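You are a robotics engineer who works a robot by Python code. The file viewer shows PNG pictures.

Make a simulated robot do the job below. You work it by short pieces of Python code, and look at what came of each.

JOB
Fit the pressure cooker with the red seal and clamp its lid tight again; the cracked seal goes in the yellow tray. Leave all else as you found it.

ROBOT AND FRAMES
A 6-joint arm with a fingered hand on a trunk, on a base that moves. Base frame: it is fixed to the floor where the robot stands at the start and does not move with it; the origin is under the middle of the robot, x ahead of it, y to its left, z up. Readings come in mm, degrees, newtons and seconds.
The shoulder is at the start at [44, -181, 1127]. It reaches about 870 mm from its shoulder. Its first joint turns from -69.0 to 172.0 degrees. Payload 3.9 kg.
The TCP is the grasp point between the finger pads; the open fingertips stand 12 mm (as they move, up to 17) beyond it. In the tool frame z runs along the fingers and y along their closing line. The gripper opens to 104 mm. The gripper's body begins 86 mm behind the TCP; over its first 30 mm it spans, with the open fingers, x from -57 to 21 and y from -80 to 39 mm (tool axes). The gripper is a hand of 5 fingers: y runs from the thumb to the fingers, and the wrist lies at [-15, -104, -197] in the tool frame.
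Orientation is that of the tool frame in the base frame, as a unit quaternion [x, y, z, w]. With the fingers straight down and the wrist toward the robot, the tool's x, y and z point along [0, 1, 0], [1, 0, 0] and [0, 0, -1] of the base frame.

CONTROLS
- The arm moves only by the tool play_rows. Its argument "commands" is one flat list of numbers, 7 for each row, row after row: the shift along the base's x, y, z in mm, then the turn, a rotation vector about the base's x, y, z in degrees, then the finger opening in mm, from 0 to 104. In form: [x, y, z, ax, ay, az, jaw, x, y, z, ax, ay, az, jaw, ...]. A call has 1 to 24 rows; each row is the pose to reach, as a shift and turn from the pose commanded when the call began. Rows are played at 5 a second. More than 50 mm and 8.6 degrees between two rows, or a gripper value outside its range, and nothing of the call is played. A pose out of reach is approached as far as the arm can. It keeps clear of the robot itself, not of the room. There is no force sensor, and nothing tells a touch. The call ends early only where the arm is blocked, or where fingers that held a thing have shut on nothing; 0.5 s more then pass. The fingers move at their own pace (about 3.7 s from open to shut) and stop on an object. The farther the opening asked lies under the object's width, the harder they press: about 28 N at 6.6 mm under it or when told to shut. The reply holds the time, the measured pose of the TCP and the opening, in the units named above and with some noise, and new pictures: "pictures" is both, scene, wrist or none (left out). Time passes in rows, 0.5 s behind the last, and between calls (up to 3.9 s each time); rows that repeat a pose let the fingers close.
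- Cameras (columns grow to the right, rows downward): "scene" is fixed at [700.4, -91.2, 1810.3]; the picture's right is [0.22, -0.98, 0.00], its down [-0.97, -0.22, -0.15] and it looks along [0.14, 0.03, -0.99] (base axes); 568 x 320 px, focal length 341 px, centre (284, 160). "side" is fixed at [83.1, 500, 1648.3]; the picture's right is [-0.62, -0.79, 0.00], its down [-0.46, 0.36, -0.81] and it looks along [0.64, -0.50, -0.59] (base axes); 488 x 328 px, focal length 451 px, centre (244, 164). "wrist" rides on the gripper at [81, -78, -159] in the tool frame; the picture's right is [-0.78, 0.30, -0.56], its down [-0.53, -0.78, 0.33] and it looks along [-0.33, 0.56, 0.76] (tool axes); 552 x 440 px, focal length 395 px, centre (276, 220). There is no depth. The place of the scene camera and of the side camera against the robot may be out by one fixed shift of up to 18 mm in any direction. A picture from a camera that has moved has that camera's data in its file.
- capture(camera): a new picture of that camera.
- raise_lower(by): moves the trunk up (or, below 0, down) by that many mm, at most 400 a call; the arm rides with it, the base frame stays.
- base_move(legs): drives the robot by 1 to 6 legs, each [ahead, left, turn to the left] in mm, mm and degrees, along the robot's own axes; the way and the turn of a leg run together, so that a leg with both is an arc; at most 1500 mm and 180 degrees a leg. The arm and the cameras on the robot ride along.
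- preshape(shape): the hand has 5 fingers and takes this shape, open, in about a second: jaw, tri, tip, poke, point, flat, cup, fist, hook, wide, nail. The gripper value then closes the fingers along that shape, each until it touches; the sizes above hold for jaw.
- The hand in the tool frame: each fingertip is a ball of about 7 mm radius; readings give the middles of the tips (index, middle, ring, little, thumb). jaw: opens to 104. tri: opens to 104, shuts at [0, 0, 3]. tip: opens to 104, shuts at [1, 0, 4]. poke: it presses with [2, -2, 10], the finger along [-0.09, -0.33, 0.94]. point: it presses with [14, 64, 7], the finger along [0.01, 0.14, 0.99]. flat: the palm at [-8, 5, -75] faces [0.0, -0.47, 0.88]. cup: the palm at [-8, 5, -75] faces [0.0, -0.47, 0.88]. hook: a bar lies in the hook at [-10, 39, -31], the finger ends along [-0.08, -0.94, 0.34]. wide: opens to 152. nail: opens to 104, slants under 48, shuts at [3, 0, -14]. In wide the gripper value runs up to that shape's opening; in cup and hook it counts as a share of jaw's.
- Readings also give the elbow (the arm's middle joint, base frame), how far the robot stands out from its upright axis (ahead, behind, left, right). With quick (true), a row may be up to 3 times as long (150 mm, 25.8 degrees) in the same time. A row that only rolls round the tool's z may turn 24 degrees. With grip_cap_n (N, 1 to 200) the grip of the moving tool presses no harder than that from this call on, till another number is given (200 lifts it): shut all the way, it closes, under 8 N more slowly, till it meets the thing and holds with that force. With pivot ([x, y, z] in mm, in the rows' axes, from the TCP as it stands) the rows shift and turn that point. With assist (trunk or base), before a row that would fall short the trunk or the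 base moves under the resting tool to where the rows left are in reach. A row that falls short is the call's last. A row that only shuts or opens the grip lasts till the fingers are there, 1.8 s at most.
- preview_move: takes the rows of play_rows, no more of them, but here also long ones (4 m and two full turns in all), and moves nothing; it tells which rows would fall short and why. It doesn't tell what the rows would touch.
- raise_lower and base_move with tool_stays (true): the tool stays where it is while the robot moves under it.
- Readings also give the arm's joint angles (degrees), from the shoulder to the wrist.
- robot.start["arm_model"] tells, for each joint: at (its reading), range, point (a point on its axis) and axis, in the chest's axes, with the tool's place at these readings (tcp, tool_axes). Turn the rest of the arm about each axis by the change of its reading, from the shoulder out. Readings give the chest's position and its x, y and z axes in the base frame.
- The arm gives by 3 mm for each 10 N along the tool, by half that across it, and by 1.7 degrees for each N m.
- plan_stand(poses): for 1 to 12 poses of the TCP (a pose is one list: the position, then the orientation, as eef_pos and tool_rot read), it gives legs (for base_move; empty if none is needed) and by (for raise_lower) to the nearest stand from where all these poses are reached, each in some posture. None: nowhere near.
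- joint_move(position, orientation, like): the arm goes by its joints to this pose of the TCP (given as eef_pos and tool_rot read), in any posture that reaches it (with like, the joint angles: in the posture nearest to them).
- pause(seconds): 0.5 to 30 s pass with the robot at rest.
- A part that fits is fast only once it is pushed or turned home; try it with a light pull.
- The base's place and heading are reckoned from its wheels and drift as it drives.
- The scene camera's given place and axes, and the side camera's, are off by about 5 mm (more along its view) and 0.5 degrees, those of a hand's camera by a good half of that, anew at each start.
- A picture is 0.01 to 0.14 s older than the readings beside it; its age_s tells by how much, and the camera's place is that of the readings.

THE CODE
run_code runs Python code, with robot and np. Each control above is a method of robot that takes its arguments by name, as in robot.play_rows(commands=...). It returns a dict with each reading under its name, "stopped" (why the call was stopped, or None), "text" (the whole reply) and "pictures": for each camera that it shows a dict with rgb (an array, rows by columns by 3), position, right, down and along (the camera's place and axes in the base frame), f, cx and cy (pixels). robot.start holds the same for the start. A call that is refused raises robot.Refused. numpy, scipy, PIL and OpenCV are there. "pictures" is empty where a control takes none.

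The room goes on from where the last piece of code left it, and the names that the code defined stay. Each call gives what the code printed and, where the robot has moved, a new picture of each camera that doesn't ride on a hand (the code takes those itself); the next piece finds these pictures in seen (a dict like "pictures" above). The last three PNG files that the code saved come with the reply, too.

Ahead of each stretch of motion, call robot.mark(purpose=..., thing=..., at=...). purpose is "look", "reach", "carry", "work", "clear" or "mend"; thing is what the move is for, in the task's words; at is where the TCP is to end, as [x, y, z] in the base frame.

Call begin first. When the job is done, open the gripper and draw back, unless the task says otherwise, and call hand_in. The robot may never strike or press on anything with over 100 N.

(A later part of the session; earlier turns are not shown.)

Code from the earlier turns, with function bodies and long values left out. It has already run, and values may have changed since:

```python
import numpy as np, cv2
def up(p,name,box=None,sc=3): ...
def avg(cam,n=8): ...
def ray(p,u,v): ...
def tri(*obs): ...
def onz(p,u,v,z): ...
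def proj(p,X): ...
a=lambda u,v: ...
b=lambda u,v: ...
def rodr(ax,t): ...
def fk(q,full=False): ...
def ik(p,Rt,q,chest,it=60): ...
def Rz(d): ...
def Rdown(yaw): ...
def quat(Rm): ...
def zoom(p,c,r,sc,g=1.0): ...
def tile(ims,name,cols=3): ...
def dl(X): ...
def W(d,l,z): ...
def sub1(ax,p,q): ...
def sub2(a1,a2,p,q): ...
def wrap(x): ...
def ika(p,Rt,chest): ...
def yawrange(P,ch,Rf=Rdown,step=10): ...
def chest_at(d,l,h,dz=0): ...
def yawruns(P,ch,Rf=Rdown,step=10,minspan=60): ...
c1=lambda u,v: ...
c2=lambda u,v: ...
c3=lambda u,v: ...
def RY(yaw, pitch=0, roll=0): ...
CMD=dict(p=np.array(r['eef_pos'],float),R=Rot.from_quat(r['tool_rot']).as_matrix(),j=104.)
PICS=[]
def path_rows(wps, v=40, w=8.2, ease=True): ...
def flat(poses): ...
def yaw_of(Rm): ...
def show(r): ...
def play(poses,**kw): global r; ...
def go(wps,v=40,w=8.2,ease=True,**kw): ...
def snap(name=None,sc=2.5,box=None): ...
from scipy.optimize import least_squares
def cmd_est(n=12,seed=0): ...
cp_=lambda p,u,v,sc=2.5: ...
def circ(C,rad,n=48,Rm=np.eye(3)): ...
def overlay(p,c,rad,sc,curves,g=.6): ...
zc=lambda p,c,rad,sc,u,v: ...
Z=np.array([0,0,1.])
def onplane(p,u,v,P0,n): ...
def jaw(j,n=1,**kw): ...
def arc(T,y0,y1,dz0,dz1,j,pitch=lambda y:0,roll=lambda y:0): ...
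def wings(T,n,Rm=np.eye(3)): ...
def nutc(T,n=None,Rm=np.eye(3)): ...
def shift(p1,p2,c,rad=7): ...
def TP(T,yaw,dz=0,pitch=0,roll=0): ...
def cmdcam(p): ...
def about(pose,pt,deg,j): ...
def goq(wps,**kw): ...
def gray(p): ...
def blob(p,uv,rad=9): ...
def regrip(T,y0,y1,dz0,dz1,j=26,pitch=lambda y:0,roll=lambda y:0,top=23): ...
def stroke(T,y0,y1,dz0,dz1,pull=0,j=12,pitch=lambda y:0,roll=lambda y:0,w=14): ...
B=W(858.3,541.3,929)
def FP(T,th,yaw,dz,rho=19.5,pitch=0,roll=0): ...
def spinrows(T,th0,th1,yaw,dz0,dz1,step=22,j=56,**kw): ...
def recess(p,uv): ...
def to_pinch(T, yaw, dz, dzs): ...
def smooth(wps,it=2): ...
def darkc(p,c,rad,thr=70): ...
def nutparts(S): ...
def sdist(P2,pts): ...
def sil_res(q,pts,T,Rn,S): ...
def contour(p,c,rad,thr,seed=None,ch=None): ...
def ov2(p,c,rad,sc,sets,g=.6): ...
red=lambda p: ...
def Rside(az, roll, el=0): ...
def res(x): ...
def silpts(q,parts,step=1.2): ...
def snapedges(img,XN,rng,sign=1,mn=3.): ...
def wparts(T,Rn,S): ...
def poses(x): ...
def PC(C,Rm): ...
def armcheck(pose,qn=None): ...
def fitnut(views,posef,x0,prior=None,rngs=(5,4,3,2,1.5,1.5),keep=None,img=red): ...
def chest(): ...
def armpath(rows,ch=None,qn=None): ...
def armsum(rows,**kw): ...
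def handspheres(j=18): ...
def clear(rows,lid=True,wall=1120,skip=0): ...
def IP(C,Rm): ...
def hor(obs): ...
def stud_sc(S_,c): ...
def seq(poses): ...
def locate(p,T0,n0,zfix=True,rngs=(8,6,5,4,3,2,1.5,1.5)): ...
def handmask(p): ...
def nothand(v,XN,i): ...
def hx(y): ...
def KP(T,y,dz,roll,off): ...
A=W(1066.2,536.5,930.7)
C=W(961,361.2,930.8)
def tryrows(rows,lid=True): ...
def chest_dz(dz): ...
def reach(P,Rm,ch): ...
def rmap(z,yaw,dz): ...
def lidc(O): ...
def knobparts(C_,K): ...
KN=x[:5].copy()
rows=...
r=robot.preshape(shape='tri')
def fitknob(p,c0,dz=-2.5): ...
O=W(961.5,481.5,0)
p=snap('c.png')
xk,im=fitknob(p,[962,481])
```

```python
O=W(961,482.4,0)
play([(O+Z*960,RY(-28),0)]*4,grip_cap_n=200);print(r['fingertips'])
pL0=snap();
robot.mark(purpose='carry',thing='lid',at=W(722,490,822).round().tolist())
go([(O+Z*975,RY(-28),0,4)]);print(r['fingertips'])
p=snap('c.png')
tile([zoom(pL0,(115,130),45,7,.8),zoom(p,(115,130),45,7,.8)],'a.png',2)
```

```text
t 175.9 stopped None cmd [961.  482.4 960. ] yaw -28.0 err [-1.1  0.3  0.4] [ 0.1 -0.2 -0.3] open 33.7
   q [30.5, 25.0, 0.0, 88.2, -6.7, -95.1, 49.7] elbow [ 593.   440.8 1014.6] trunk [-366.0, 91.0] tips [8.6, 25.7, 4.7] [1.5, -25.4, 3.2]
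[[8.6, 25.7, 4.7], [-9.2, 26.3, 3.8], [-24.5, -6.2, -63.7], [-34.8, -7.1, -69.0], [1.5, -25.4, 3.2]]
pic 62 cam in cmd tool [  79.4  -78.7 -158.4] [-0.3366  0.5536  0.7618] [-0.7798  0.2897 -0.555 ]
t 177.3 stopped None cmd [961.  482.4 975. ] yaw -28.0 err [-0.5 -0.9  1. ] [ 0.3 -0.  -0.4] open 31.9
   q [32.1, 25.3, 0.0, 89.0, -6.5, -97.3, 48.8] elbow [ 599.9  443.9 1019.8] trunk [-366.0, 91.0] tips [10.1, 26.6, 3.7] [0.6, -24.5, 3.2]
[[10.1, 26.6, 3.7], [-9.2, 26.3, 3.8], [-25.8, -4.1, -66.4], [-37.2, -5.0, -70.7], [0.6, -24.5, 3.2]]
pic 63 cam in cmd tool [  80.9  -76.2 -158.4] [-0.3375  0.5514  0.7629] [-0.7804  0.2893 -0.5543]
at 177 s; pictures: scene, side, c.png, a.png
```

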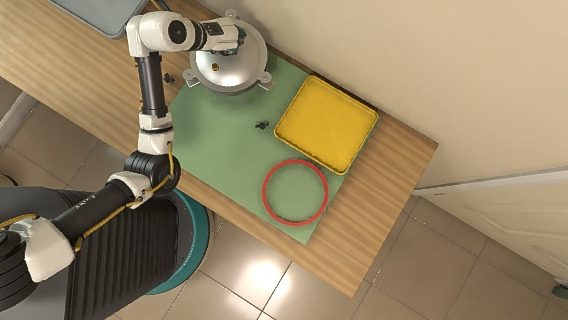

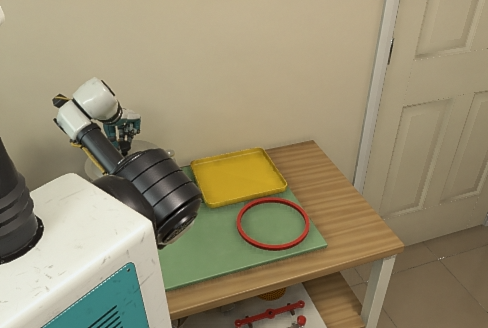

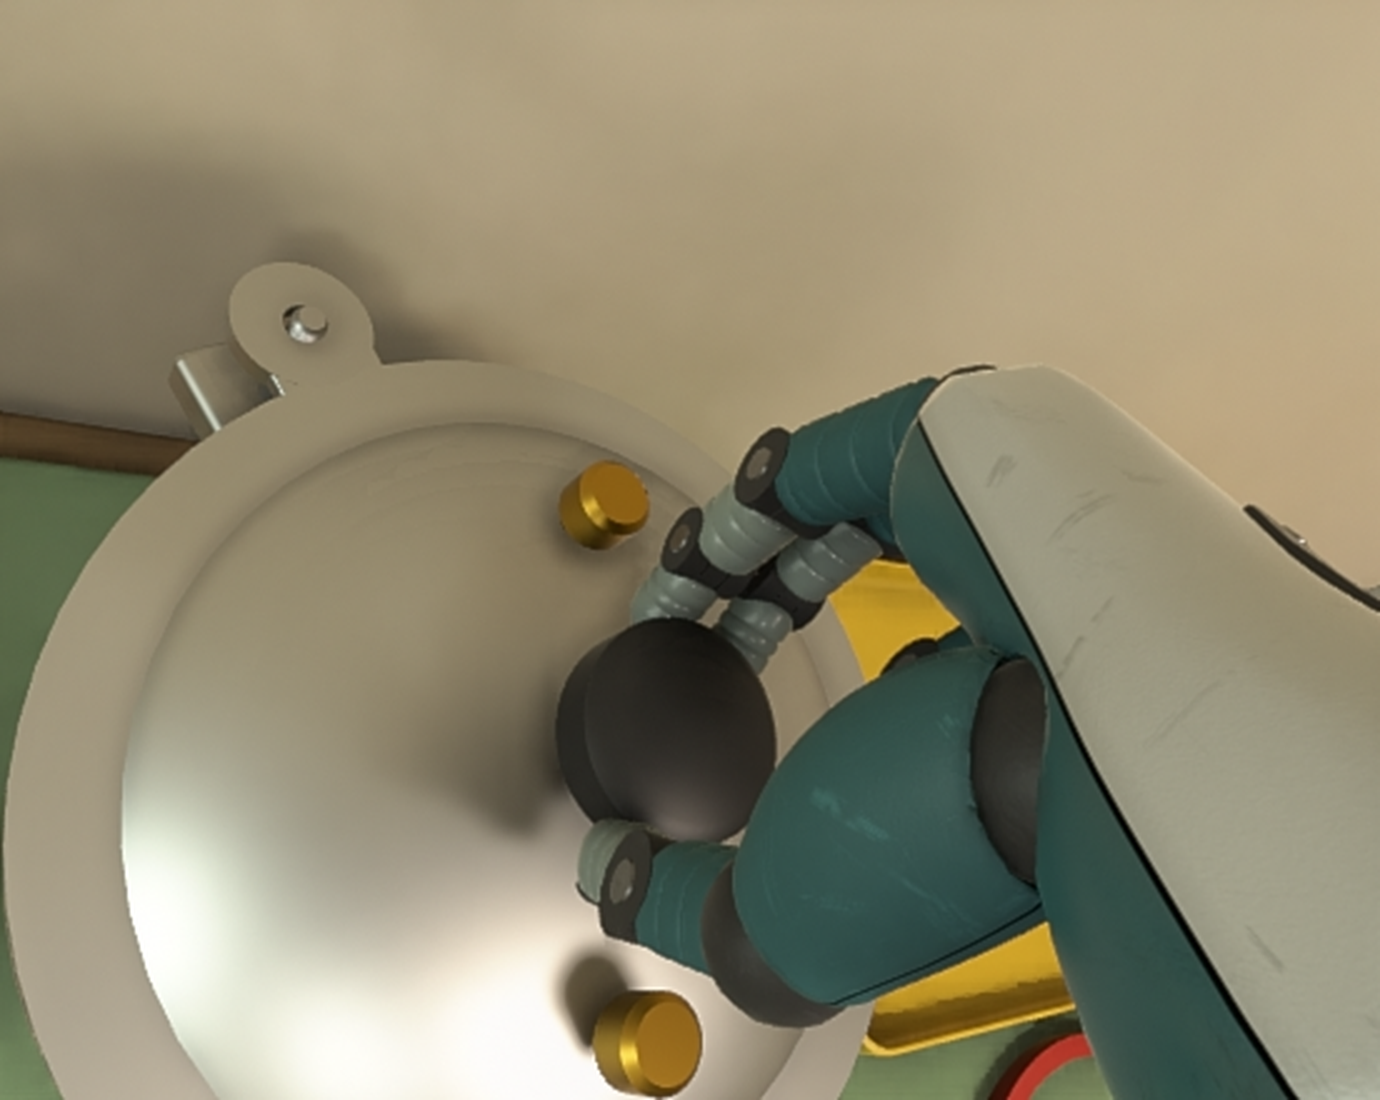

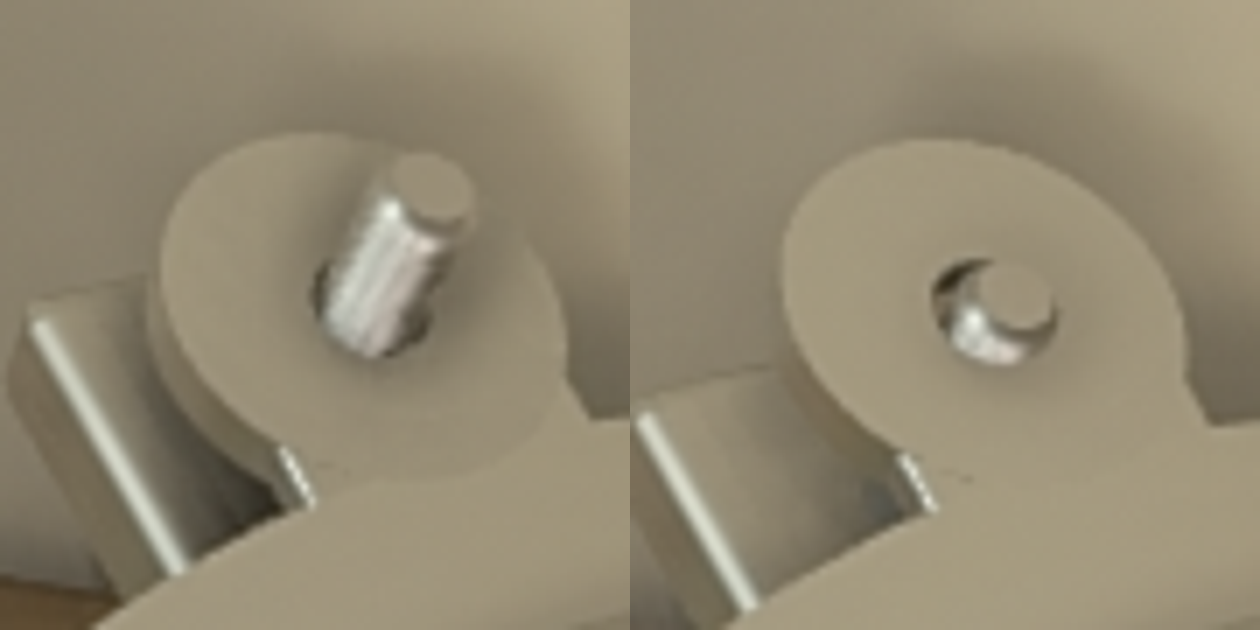

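```python
pL1=p;SL1=avg('scene',6)
go([(O+Z*987,RY(-28),0,6)])
pL2=snap();SL2=avg('scene',6)
LP=W(720,490,0)
rows=path_rows(smooth([(O+Z*1022,RY(-28),0,14),(W(890,500,1020),RY(-20),0,28),(W(735,535,1000),RY(0),0,34),(W(715,520,900),RY(0),0,32),(LP+Z*850,RY(0),0,18)]));tryrows(rows,False)
for via,y1 in(((760,560,1005),10),((800,560,1005),20)):
    tryrows(path_rows(smooth([(O+Z*1018,RY(-28),0,14),(W(900,520,1015),RY(-5),0,28),(W(*via),RY(y1),0,34),(W(715,540,900),RY(0),0,32),(LP+Z*850,RY(-10),0,18)])),False)
tile([zoom(pL1,(115,140),60,5,.8),zoom(pL2,(115,140),60,5,.8)],'a.png',2)
tile([zoom(SL1,(228,52),50,6,.8),zoom(SL2,(228,52),50,6,.8)],'b.png',2)
```

```text
t 178.2 stopped None cmd [961.  482.4 987. ] yaw -28.0 err [-0.1  0.   0. ] [ 0.  -0.1 -0.3] open 31.7
   q [33.1, 25.4, 0.0, 89.9, -6.4, -98.9, 48.0] elbow [ 605.   444.6 1022.7] trunk [-366.0, 91.0] tips [10.1, 25.1, 3.7] [0.0, -24.0, 2.2]
pic 64 cam in cmd tool [  81.   -79.1 -158.1] [-0.3351  0.5547  0.7616] [-0.7783  0.2928 -0.5556]
17 {'pot': (80, 0), 'wall': (117, 3), 'floor': (66, 0), 'lugs': (82, 2)} maxerr 0.0 q [-23, 25, 0, 131, -4, -78, 48] elbow [368. 301. 978.] fore [ 579.  516. 1020.] wrist [ 616.  475. 1047.] minq5 78 dq [6. 3. 0. 8. 3. 7. 3.] q2max 27.0 every row is in reach
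fingertips at the last pose, as now be
18 {'pot': (80, 0), 'wall': (117, 3), 'floor': (66, 0), 'lugs': (79, 2)} maxerr 0.0 q [-19, 18, 0, 129, -11, -84, 50] elbow [360. 342. 957.] fore [ 584.  539. 1019.] wrist [ 614.  493. 1047.] minq5 84 dq [5. 5. 0. 8. 5. 5. 5.] q2max 29.0 every row is in reach
fingertips at the last pose, as now be
18 {'pot': (80, 0), 'wall': (117, 3), 'floor': (66, 0), 'lugs': (68, 0)} maxerr 0.0 q [-19, 18, 0, 129, -11, -84, 50] elbow [360. 342. 957.] fore [ 584.  539. 1019.] wrist [ 614.  493. 1047.] minq5 84 dq [5. 6. 0. 7. 8. 3. 5.] q2max 32.0 every row is in reach
fingertips at the last pose, as now be
at 178 s; pictures: scene, side, a.png, b.png
```

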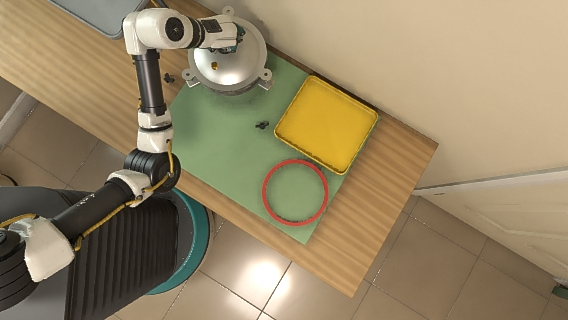

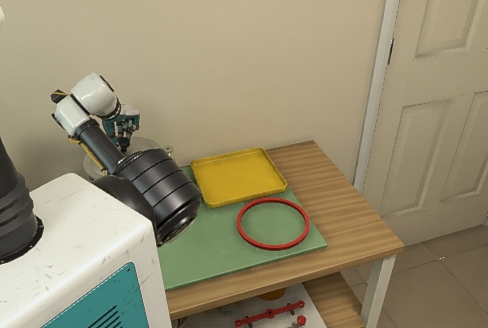

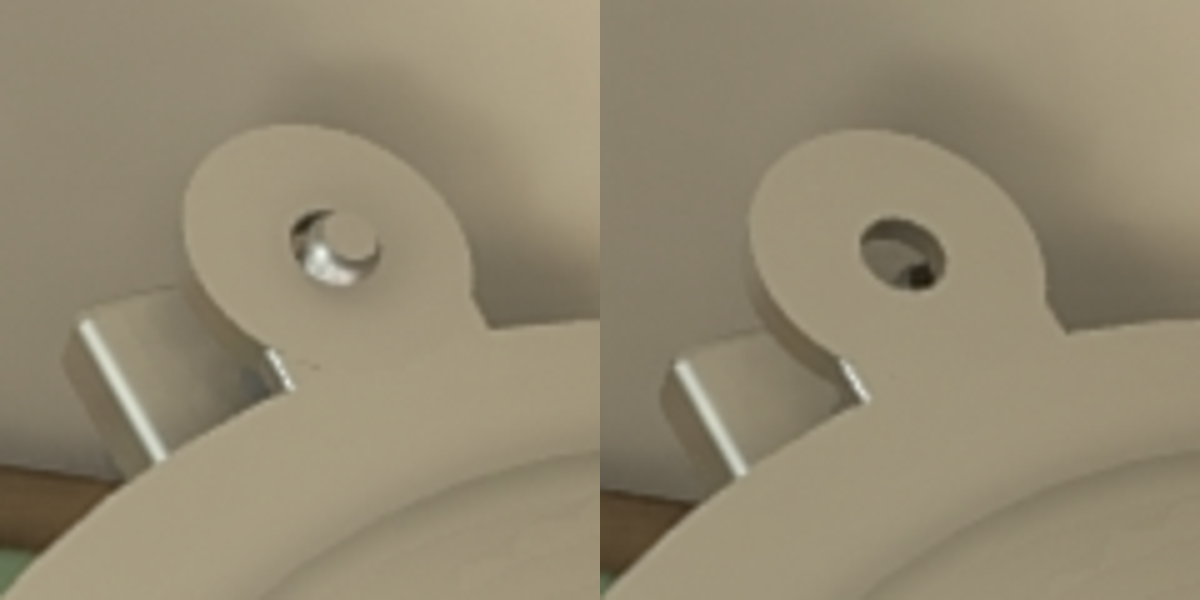

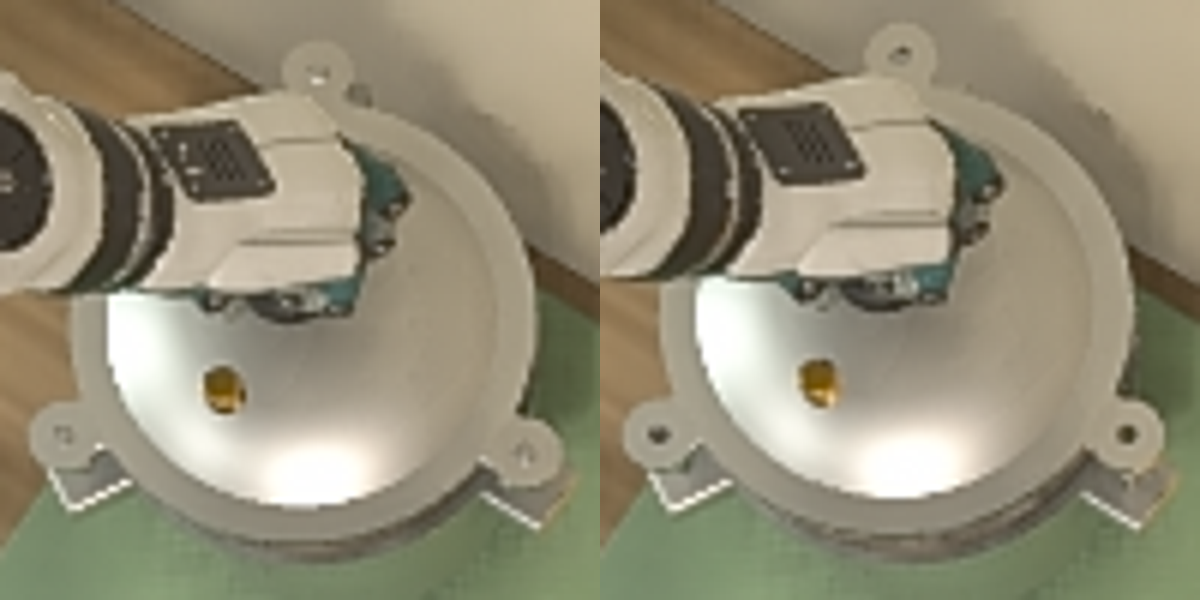

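```python
def lidclear(rows):
    m=1e9
    for pp,Rm,_ in rows[2:]:
        z0,z1=pp[2]-55-12,pp[2]-49;a0=yaw_of(Rm)+28
        for c_,rr in [(pp,106)]+[(pp+W(120*np.cos(t),120*np.sin(t),0),17) for t in np.radians(a0+np.array([30,150,270]))]:
            for oc,orr,ot,ob in((O,106,905,885),(O,92,890,770),(B,25,895,872),(B,4,930,890),(C,4,930,890),(A,4,930,890)):
                m=min(m,np.hypot(max(np.linalg.norm((c_-oc)[:2])-rr-orr,0),max(z0-ot,ob-z1,0)))
    return m
LP=W(728,478,0)
rows=path_rows(smooth([(O+Z*1026,RY(-28),0,14),(W(900,497,1024),RY(-22),0,28),(W(790,522,1022),RY(-5),0,34),(W(705,528,1005),RY(0),0,34),(W(705,500,915),RY(0),0,30),(LP+Z*862,RY(0),0,24),(LP+Z*848,RY(0),0,14)]));tryrows(rows,False);print(lidclear(rows))
assert lidclear(rows)>12
play(rows);print(r['fingertips'])
p=snap('c.png');S8=avg('scene',10);D8=avg('side',10)
tile([zoom(S8,(230,55),52,7,.8),zoom(D8,(130,180),52,7,.8)],'b.png',2)
```

```text
19 {'pot': (80, 0), 'wall': (117, 3), 'floor': (64, 0), 'lugs': (82, 3)} maxerr 17.3 q [-25, 31, 0, 130, -1, -75, 52] elbow [382. 274. 995.] fore [ 585.  500. 1016.] wrist [ 624.  463. 1045.] minq5 75 dq [8. 4. 0. 9. 4. 8. 5.] q2max 33.0 would fall short: row 9, 10, 11, 12, 13 (row 9: joint 5 at i
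19.21991642117075
Traceback (most recent call last):
  File "code82", line 13, in <module>
    play(rows);print(r['fingertips'])
    ~~~~^^^^^^
  File "code15", line 38, in play
    if not pv.startswith('every row is in reach'): raise RuntimeError(pv)
                                                   ^^^^^^^^^^^^^^^^^^^^^^
RuntimeError: would fall short: row 9, 10, 11, 12, 13 (row 9: joint 5 at its end (1 is at the shoulder); short by 33.0 mm and 3.0 degrees; another posture of the arm reaches the last pose; with assist the robot looks for a place from which the rows are in reach)
fingertips at the last pose, as now bent (base frame): [[871.0, 216.0, 844.0], [866.0, 198.0, 844.0], [832.0, 193.0, 914.0], [827.0, 182.0, 919.0], [822.0, 223.0, 845.0]]
at 178 s; pictures: scene, side
```

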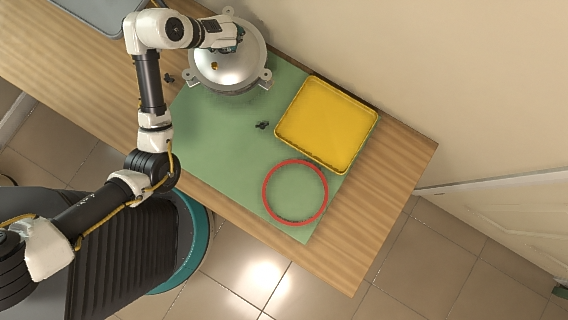

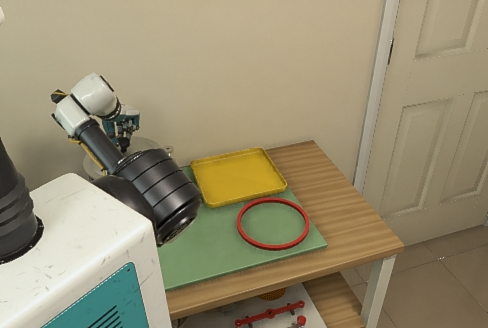

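```python
def lidpath(l1,y1):return [(O+Z*1022,RY(-28),0,14),(W(900,492,1020),RY(-15),0,28),(W(790,l1-8,1016),RY(y1-3),0,34),(W(707,l1,1000),RY(y1),0,34),(W(707,l1-25,915),RY(y1/2),0,30),(LP+Z*862,RY(0),0,24),(LP+Z*848,RY(0),0,14)]
for l1,y1 in((530,10),(535,15),(520,8),(540,20)):
    rows=path_rows(smooth(lidpath(l1,y1)));tryrows(rows,False);print(lidclear(rows))
    if lidclear(rows)>12 and robot.preview_move(commands=flat(rows))['text'].startswith('every'):break
else: raise RuntimeError('no path')
play(rows);print(r['fingertips'])
p=snap('c.png');S8=avg('scene',10);D8=avg('side',10)
tile([zoom(S8,(230,55),52,7,.8),zoom(D8,(130,180),52,7,.8)],'b.png',2)
```

```text
18 {'pot': (80, 0), 'wall': (117, 3), 'floor': (64, 0), 'lugs': (82, 3)} maxerr 32.6 q [-25, 31, 0, 130, -1, -75, 52] elbow [382. 274. 995.] fore [ 585.  500. 1016.] wrist [ 624.  463. 1045.] minq5 75 dq [6. 6. 0. 9. 6. 6. 3.] q2max 44.0 would fall short: row 9, 10, 11, 12 (row 9: joint 3 at its e
10.99355093815152
18 {'pot': (80, 0), 'wall': (117, 3), 'floor': (64, 0), 'lugs': (82, 3)} maxerr 39.8 q [-25, 31, 0, 130, -1, -75, 52] elbow [382. 274. 995.] fore [ 585.  500. 1016.] wrist [ 624.  463. 1045.] minq5 75 dq [ 7. 10.  0.  9.  9.  4.  7.] q2max 53.0 would fall short: row 9, 10, 11, 12 (row 9: joint 3 at its e
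10.954826545941005
18 {'pot': (80, 0), 'wall': (117, 3), 'floor': (64, 0), 'lugs': (82, 3)} maxerr 48.7 q [-25, 31, 0, 130, -1, -75, 52] elbow [382. 274. 995.] fore [ 585.  500. 1016.] wrist [ 624.  463. 1045.] minq5 75 dq [11. 15.  0.  9.  9.  8. 12.] q2max 64.0 would fall short: row 9, 10, 11, 12, 13 (row 9: joint 3 at i
11.337858238712768
19 {'pot': (80, 0), 'wall': (117, 3), 'floor': (64, 0), 'lugs': (82, 3)} maxerr 49.4 q [-25, 31, 0, 130, -1, -75, 52] elbow [382. 274. 995.] fore [ 585.  500. 1016.] wrist [ 624.  463. 1045.] minq5 75 dq [10. 25.  0.  9. 10.  9. 19.] q2max 63.0 would fall short: row 10, 11, 12, 13 (row 10: joint 3 at its
13.658746898157347
Traceback (most recent call last):
  File "code83", line 6, in <module>
    else: raise RuntimeError('no path')
          ^^^^^^^^^^^^^^^^^^^^^^^^^^^^^
RuntimeError: no path
at 178 s; pictures: scene, side
```

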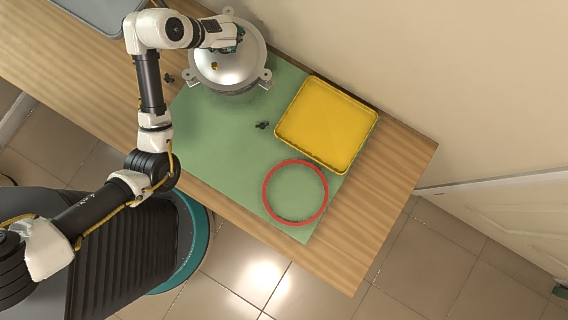

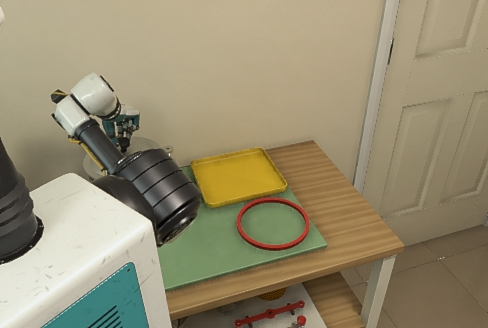

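```python
import itertools
def lidpath(d1,l1,y1,z1):return [(O+Z*1020,RY(-28),0,14),(W(900,l1-10,1018),RY(-20),0,28),(W(795,l1,1014),RY(y1-3),0,34),(W(d1,l1,z1),RY(y1),0,34),(W(d1-8,(l1+470)/2,915),RY(y1/2),0,30),(LP+Z*862,RY(0),0,24),(LP+Z*848,RY(0),0,14)]
res_=[]
for prm in itertools.product((715,725,735),(490,510,530),(-10,0,10),(990,1003)):
    rows=path_rows(smooth(lidpath(*prm)));o=armpath(rows)
    res_.append((round(lidclear(rows),1),prm,round(max(v[1] for v in o),1),round(max(v[0][3] for v in o)),round(min(v[0][5] for v in o)),round(max(v[0][1] for v in o))))
for v in sorted([v for v in res_ if v[2]<6],reverse=True)[:12]:print(v,robot.preview_move(commands=flat(path_rows(smooth(lidpath(*v[1])))))['text'][:50])
```

```text
(np.float64(9.7), (725, 530, 0, 1003), np.float64(2.2), 144, -115, 33) every row is in reach
fingertips at the last pose,
(np.float64(5.9), (735, 490, -10, 990), np.float64(0.0), 144, -113, 40) every row is in reach
fingertips at the last pose,
(np.float64(5.2), (715, 530, 0, 990), np.float64(4.4), 144, -114, 33) would fall short: row 11 (row 11: joint 3 at its e
(np.float64(1.8), (725, 530, 0, 990), np.float64(0.0), 143, -114, 33) every row is in reach
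fingertips at the last pose,
(np.float64(0.7), (735, 530, 0, 1003), np.float64(0.0), 143, -114, 33) every row is in reach
fingertips at the last pose,
(np.float64(0.0), (735, 530, 10, 990), np.float64(1.0), 144, -110, 39) every row is in reach
fingertips at the last pose,
(np.float64(0.0), (735, 530, 0, 990), np.float64(0.0), 142, -113, 33) every row is in reach
fingertips at the last pose,
(np.float64(0.0), (735, 510, 0, 990), np.float64(1.2), 144, -110, 39) every row is in reach
fingertips at the last pose,
at 178 s; pictures: scene, side
```

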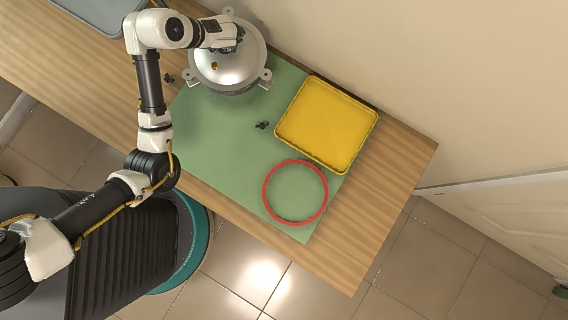

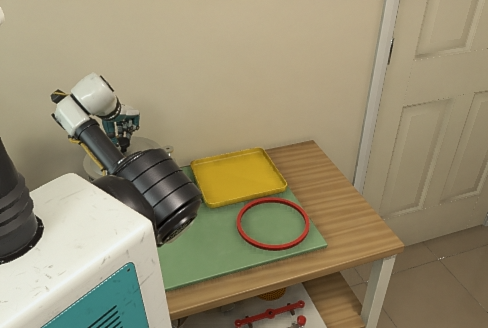

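```python
rows=path_rows(smooth(lidpath(725,530,0,1003)));LIDROWS=rows
play(rows);print(r['fingertips'])
p=snap('c.png');S8=avg('scene',10);D8=avg('side',10)
tile([zoom(S8,(230,55),52,7,.8),zoom(D8,(130,180),52,7,.8)],'b.png',2)
```

```text
t 182.8 stopped None cmd [728. 478. 848.] yaw 0.0 err [-0.7  0.4 -0.2] [ 0.1 -0.2 -0.4] open 32.0
   q [-24.1, 29.7, 0.0, 130.0, -1.8, -76.1, 51.5] elbow [378.8 280.4 991.6] trunk [-366.0, 91.0] tips [8.7, 25.9, 4.5] [0.0, -24.0, 2.2]
[[8.7, 25.9, 4.5], [-9.2, 26.3, 3.8], [-25.8, -4.1, -66.4], [-37.2, -5.0, -70.7], [0.0, -24.0, 2.2]]
pic 65 cam in cmd tool [  80.4  -79.1 -158.1] [-0.3356  0.5561  0.7604] [-0.7803  0.2881 -0.5552]
at 183 s; pictures: scene, side, c.png, b.png
```

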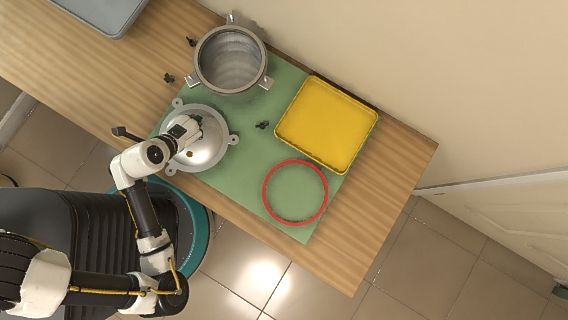

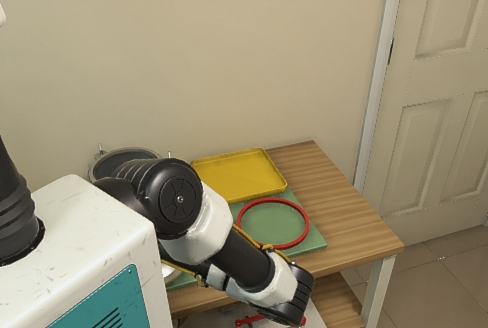

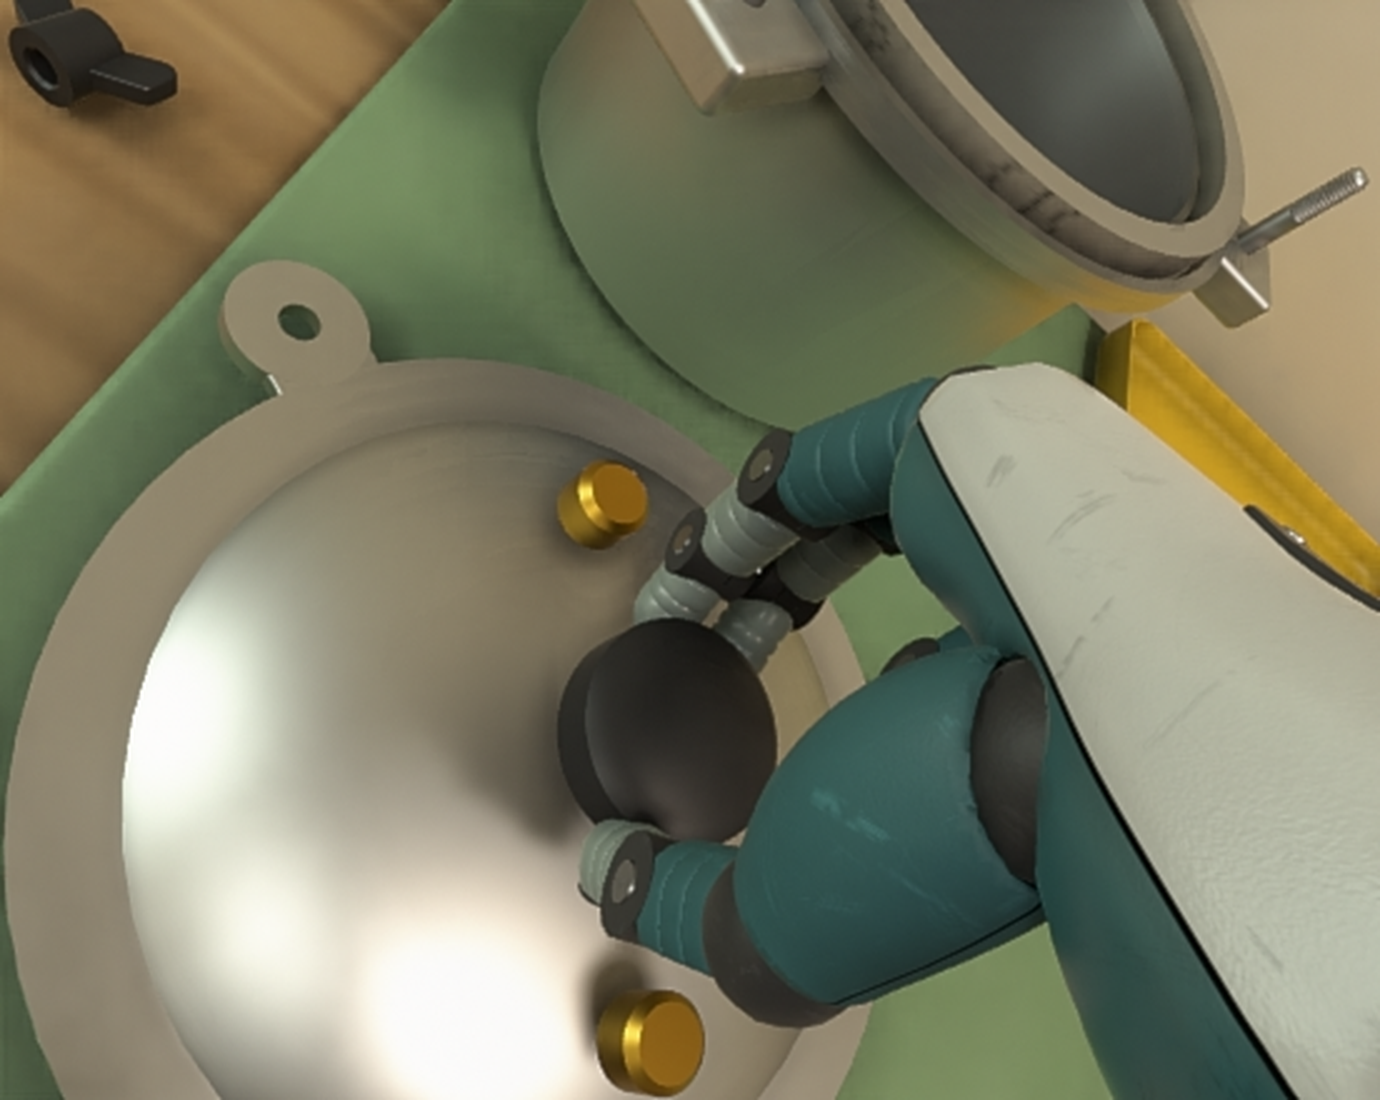

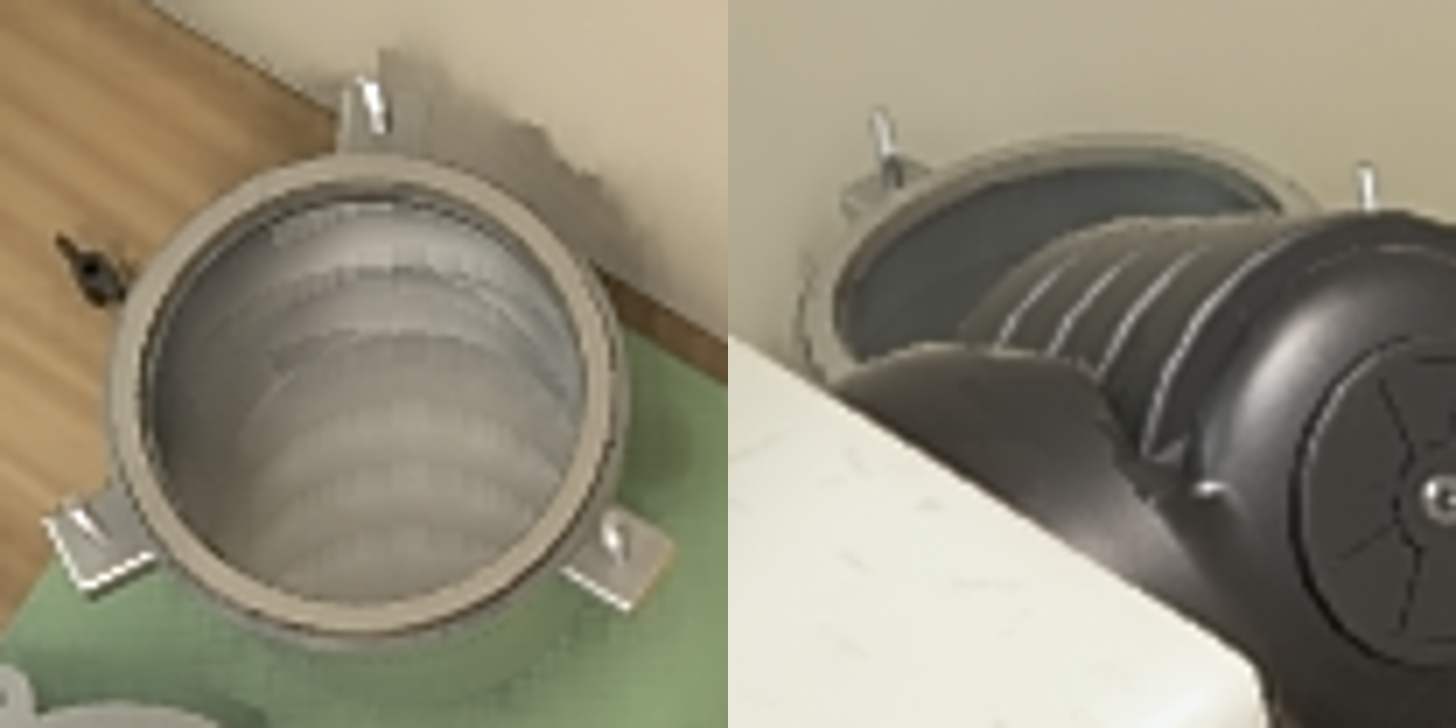

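```python
pL3=p
go([(LP+Z*832,RY(0),0,6)])
if r['eef_pos'][2]-CMD['p'][2]<1.6: go([(LP+Z*824,RY(0),0,3)])
p=snap('c.png')
tile([zoom(pL3,(115,140),60,5,.8),zoom(p,(115,140),60,5,.8)],'a.png',2)
up(p,'b.png',(380,0,552,150),6)
```

```text
t 183.8 stopped None cmd [728. 478. 832.] yaw 0.0 err [0.1 1.4 8.7] [ 0.  -0.8 -0.2] open 32.2
   q [-23.9, 28.2, 0.0, 128.4, -2.9, -74.2, 50.6] elbow [374.9 287.  985.3] trunk [-366.0, 91.0] tips [8.7, 25.9, 4.5] [0.0, -24.0, 2.2]
pic 66 cam in cmd tool [  81.4  -79.9 -166.7] [-0.3338  0.5657  0.754 ] [-0.7799  0.2835 -0.558 ]
at 184 s; pictures: scene, side, c.png, a.png, b.png
```

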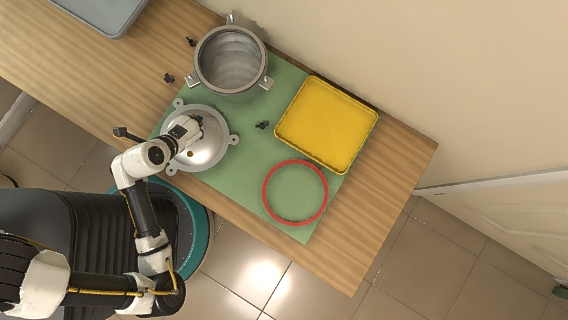

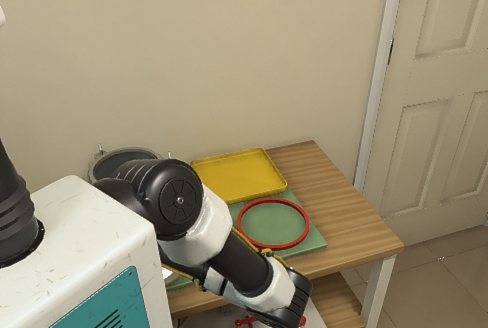

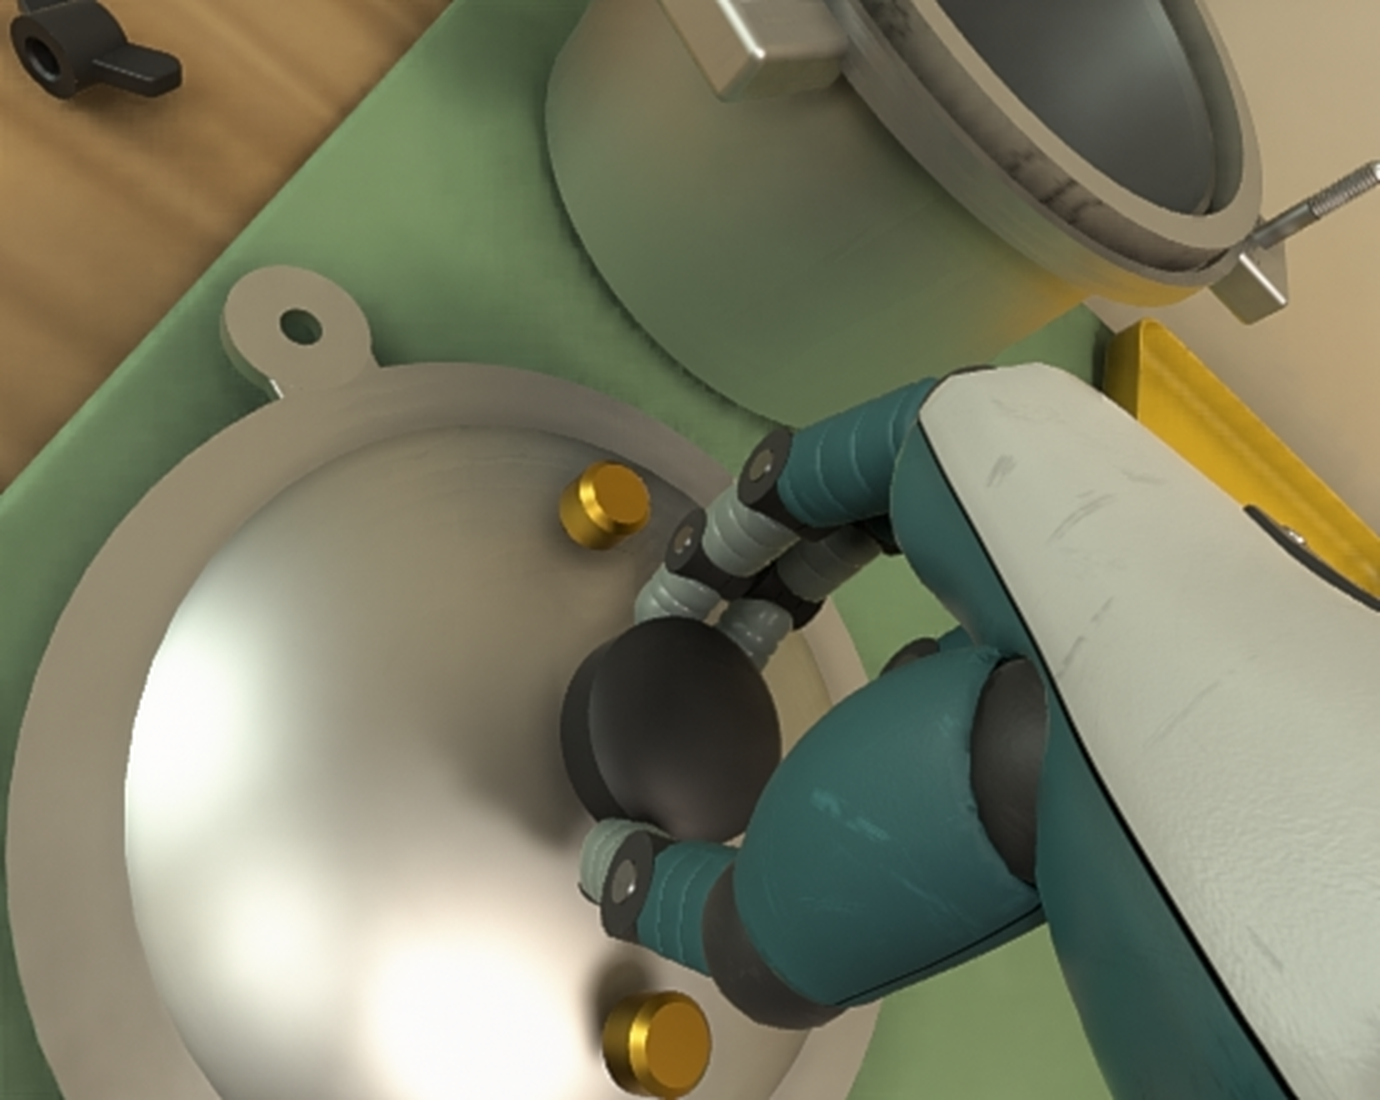

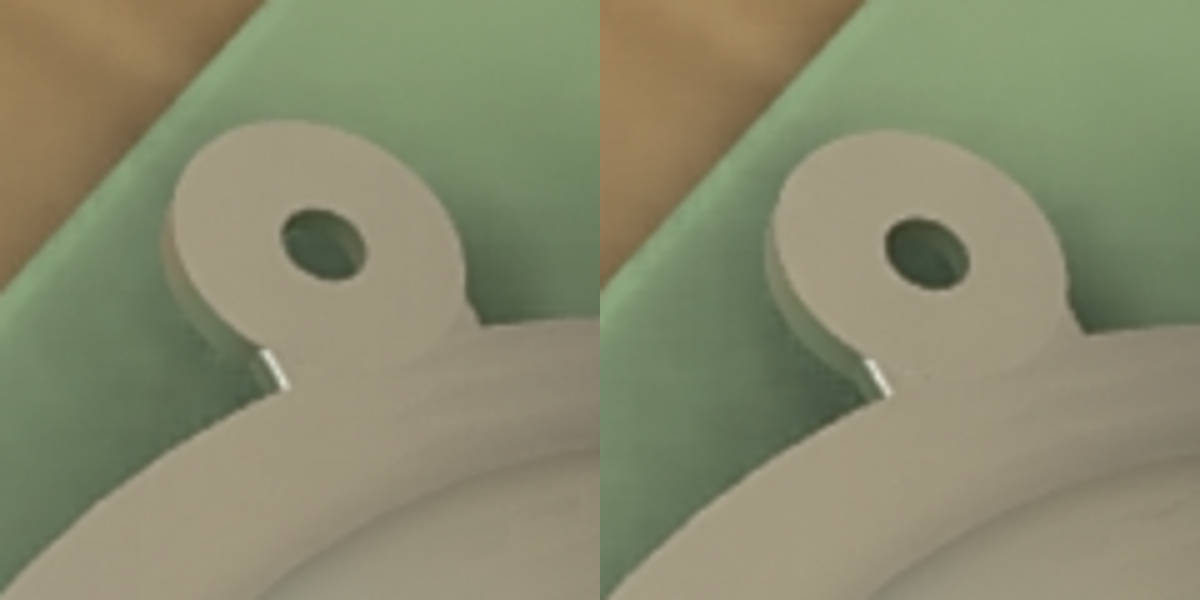

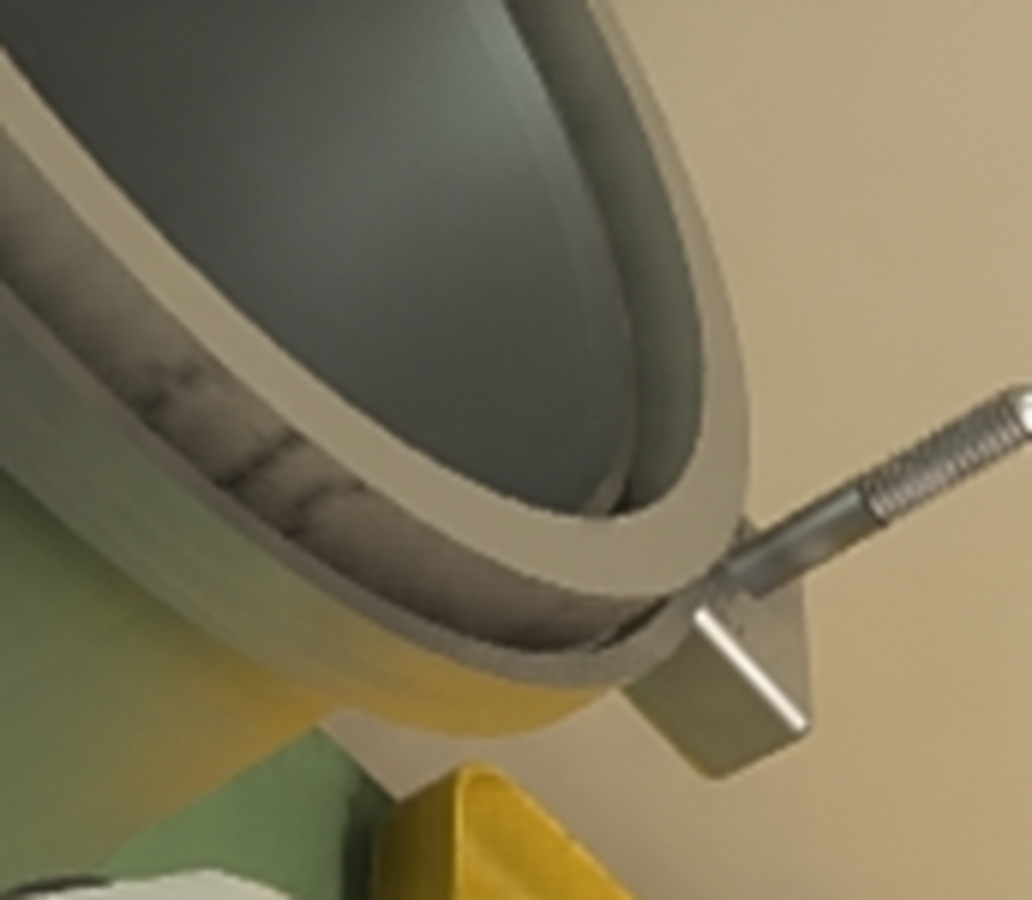

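```python
import inspect
S9=avg('scene',8); D9=avg('side',8)
up(S9,'a.png',None,2.5); up(D9,'b.png',None,2.5); p=snap('c.png')
```

```text
pic 67 cam in cmd tool [  81.4  -79.9 -166.7] [-0.3338  0.5657  0.754 ] [-0.7799  0.2835 -0.558 ]
at 184 s; pictures: a.png, b.png, c.png
```

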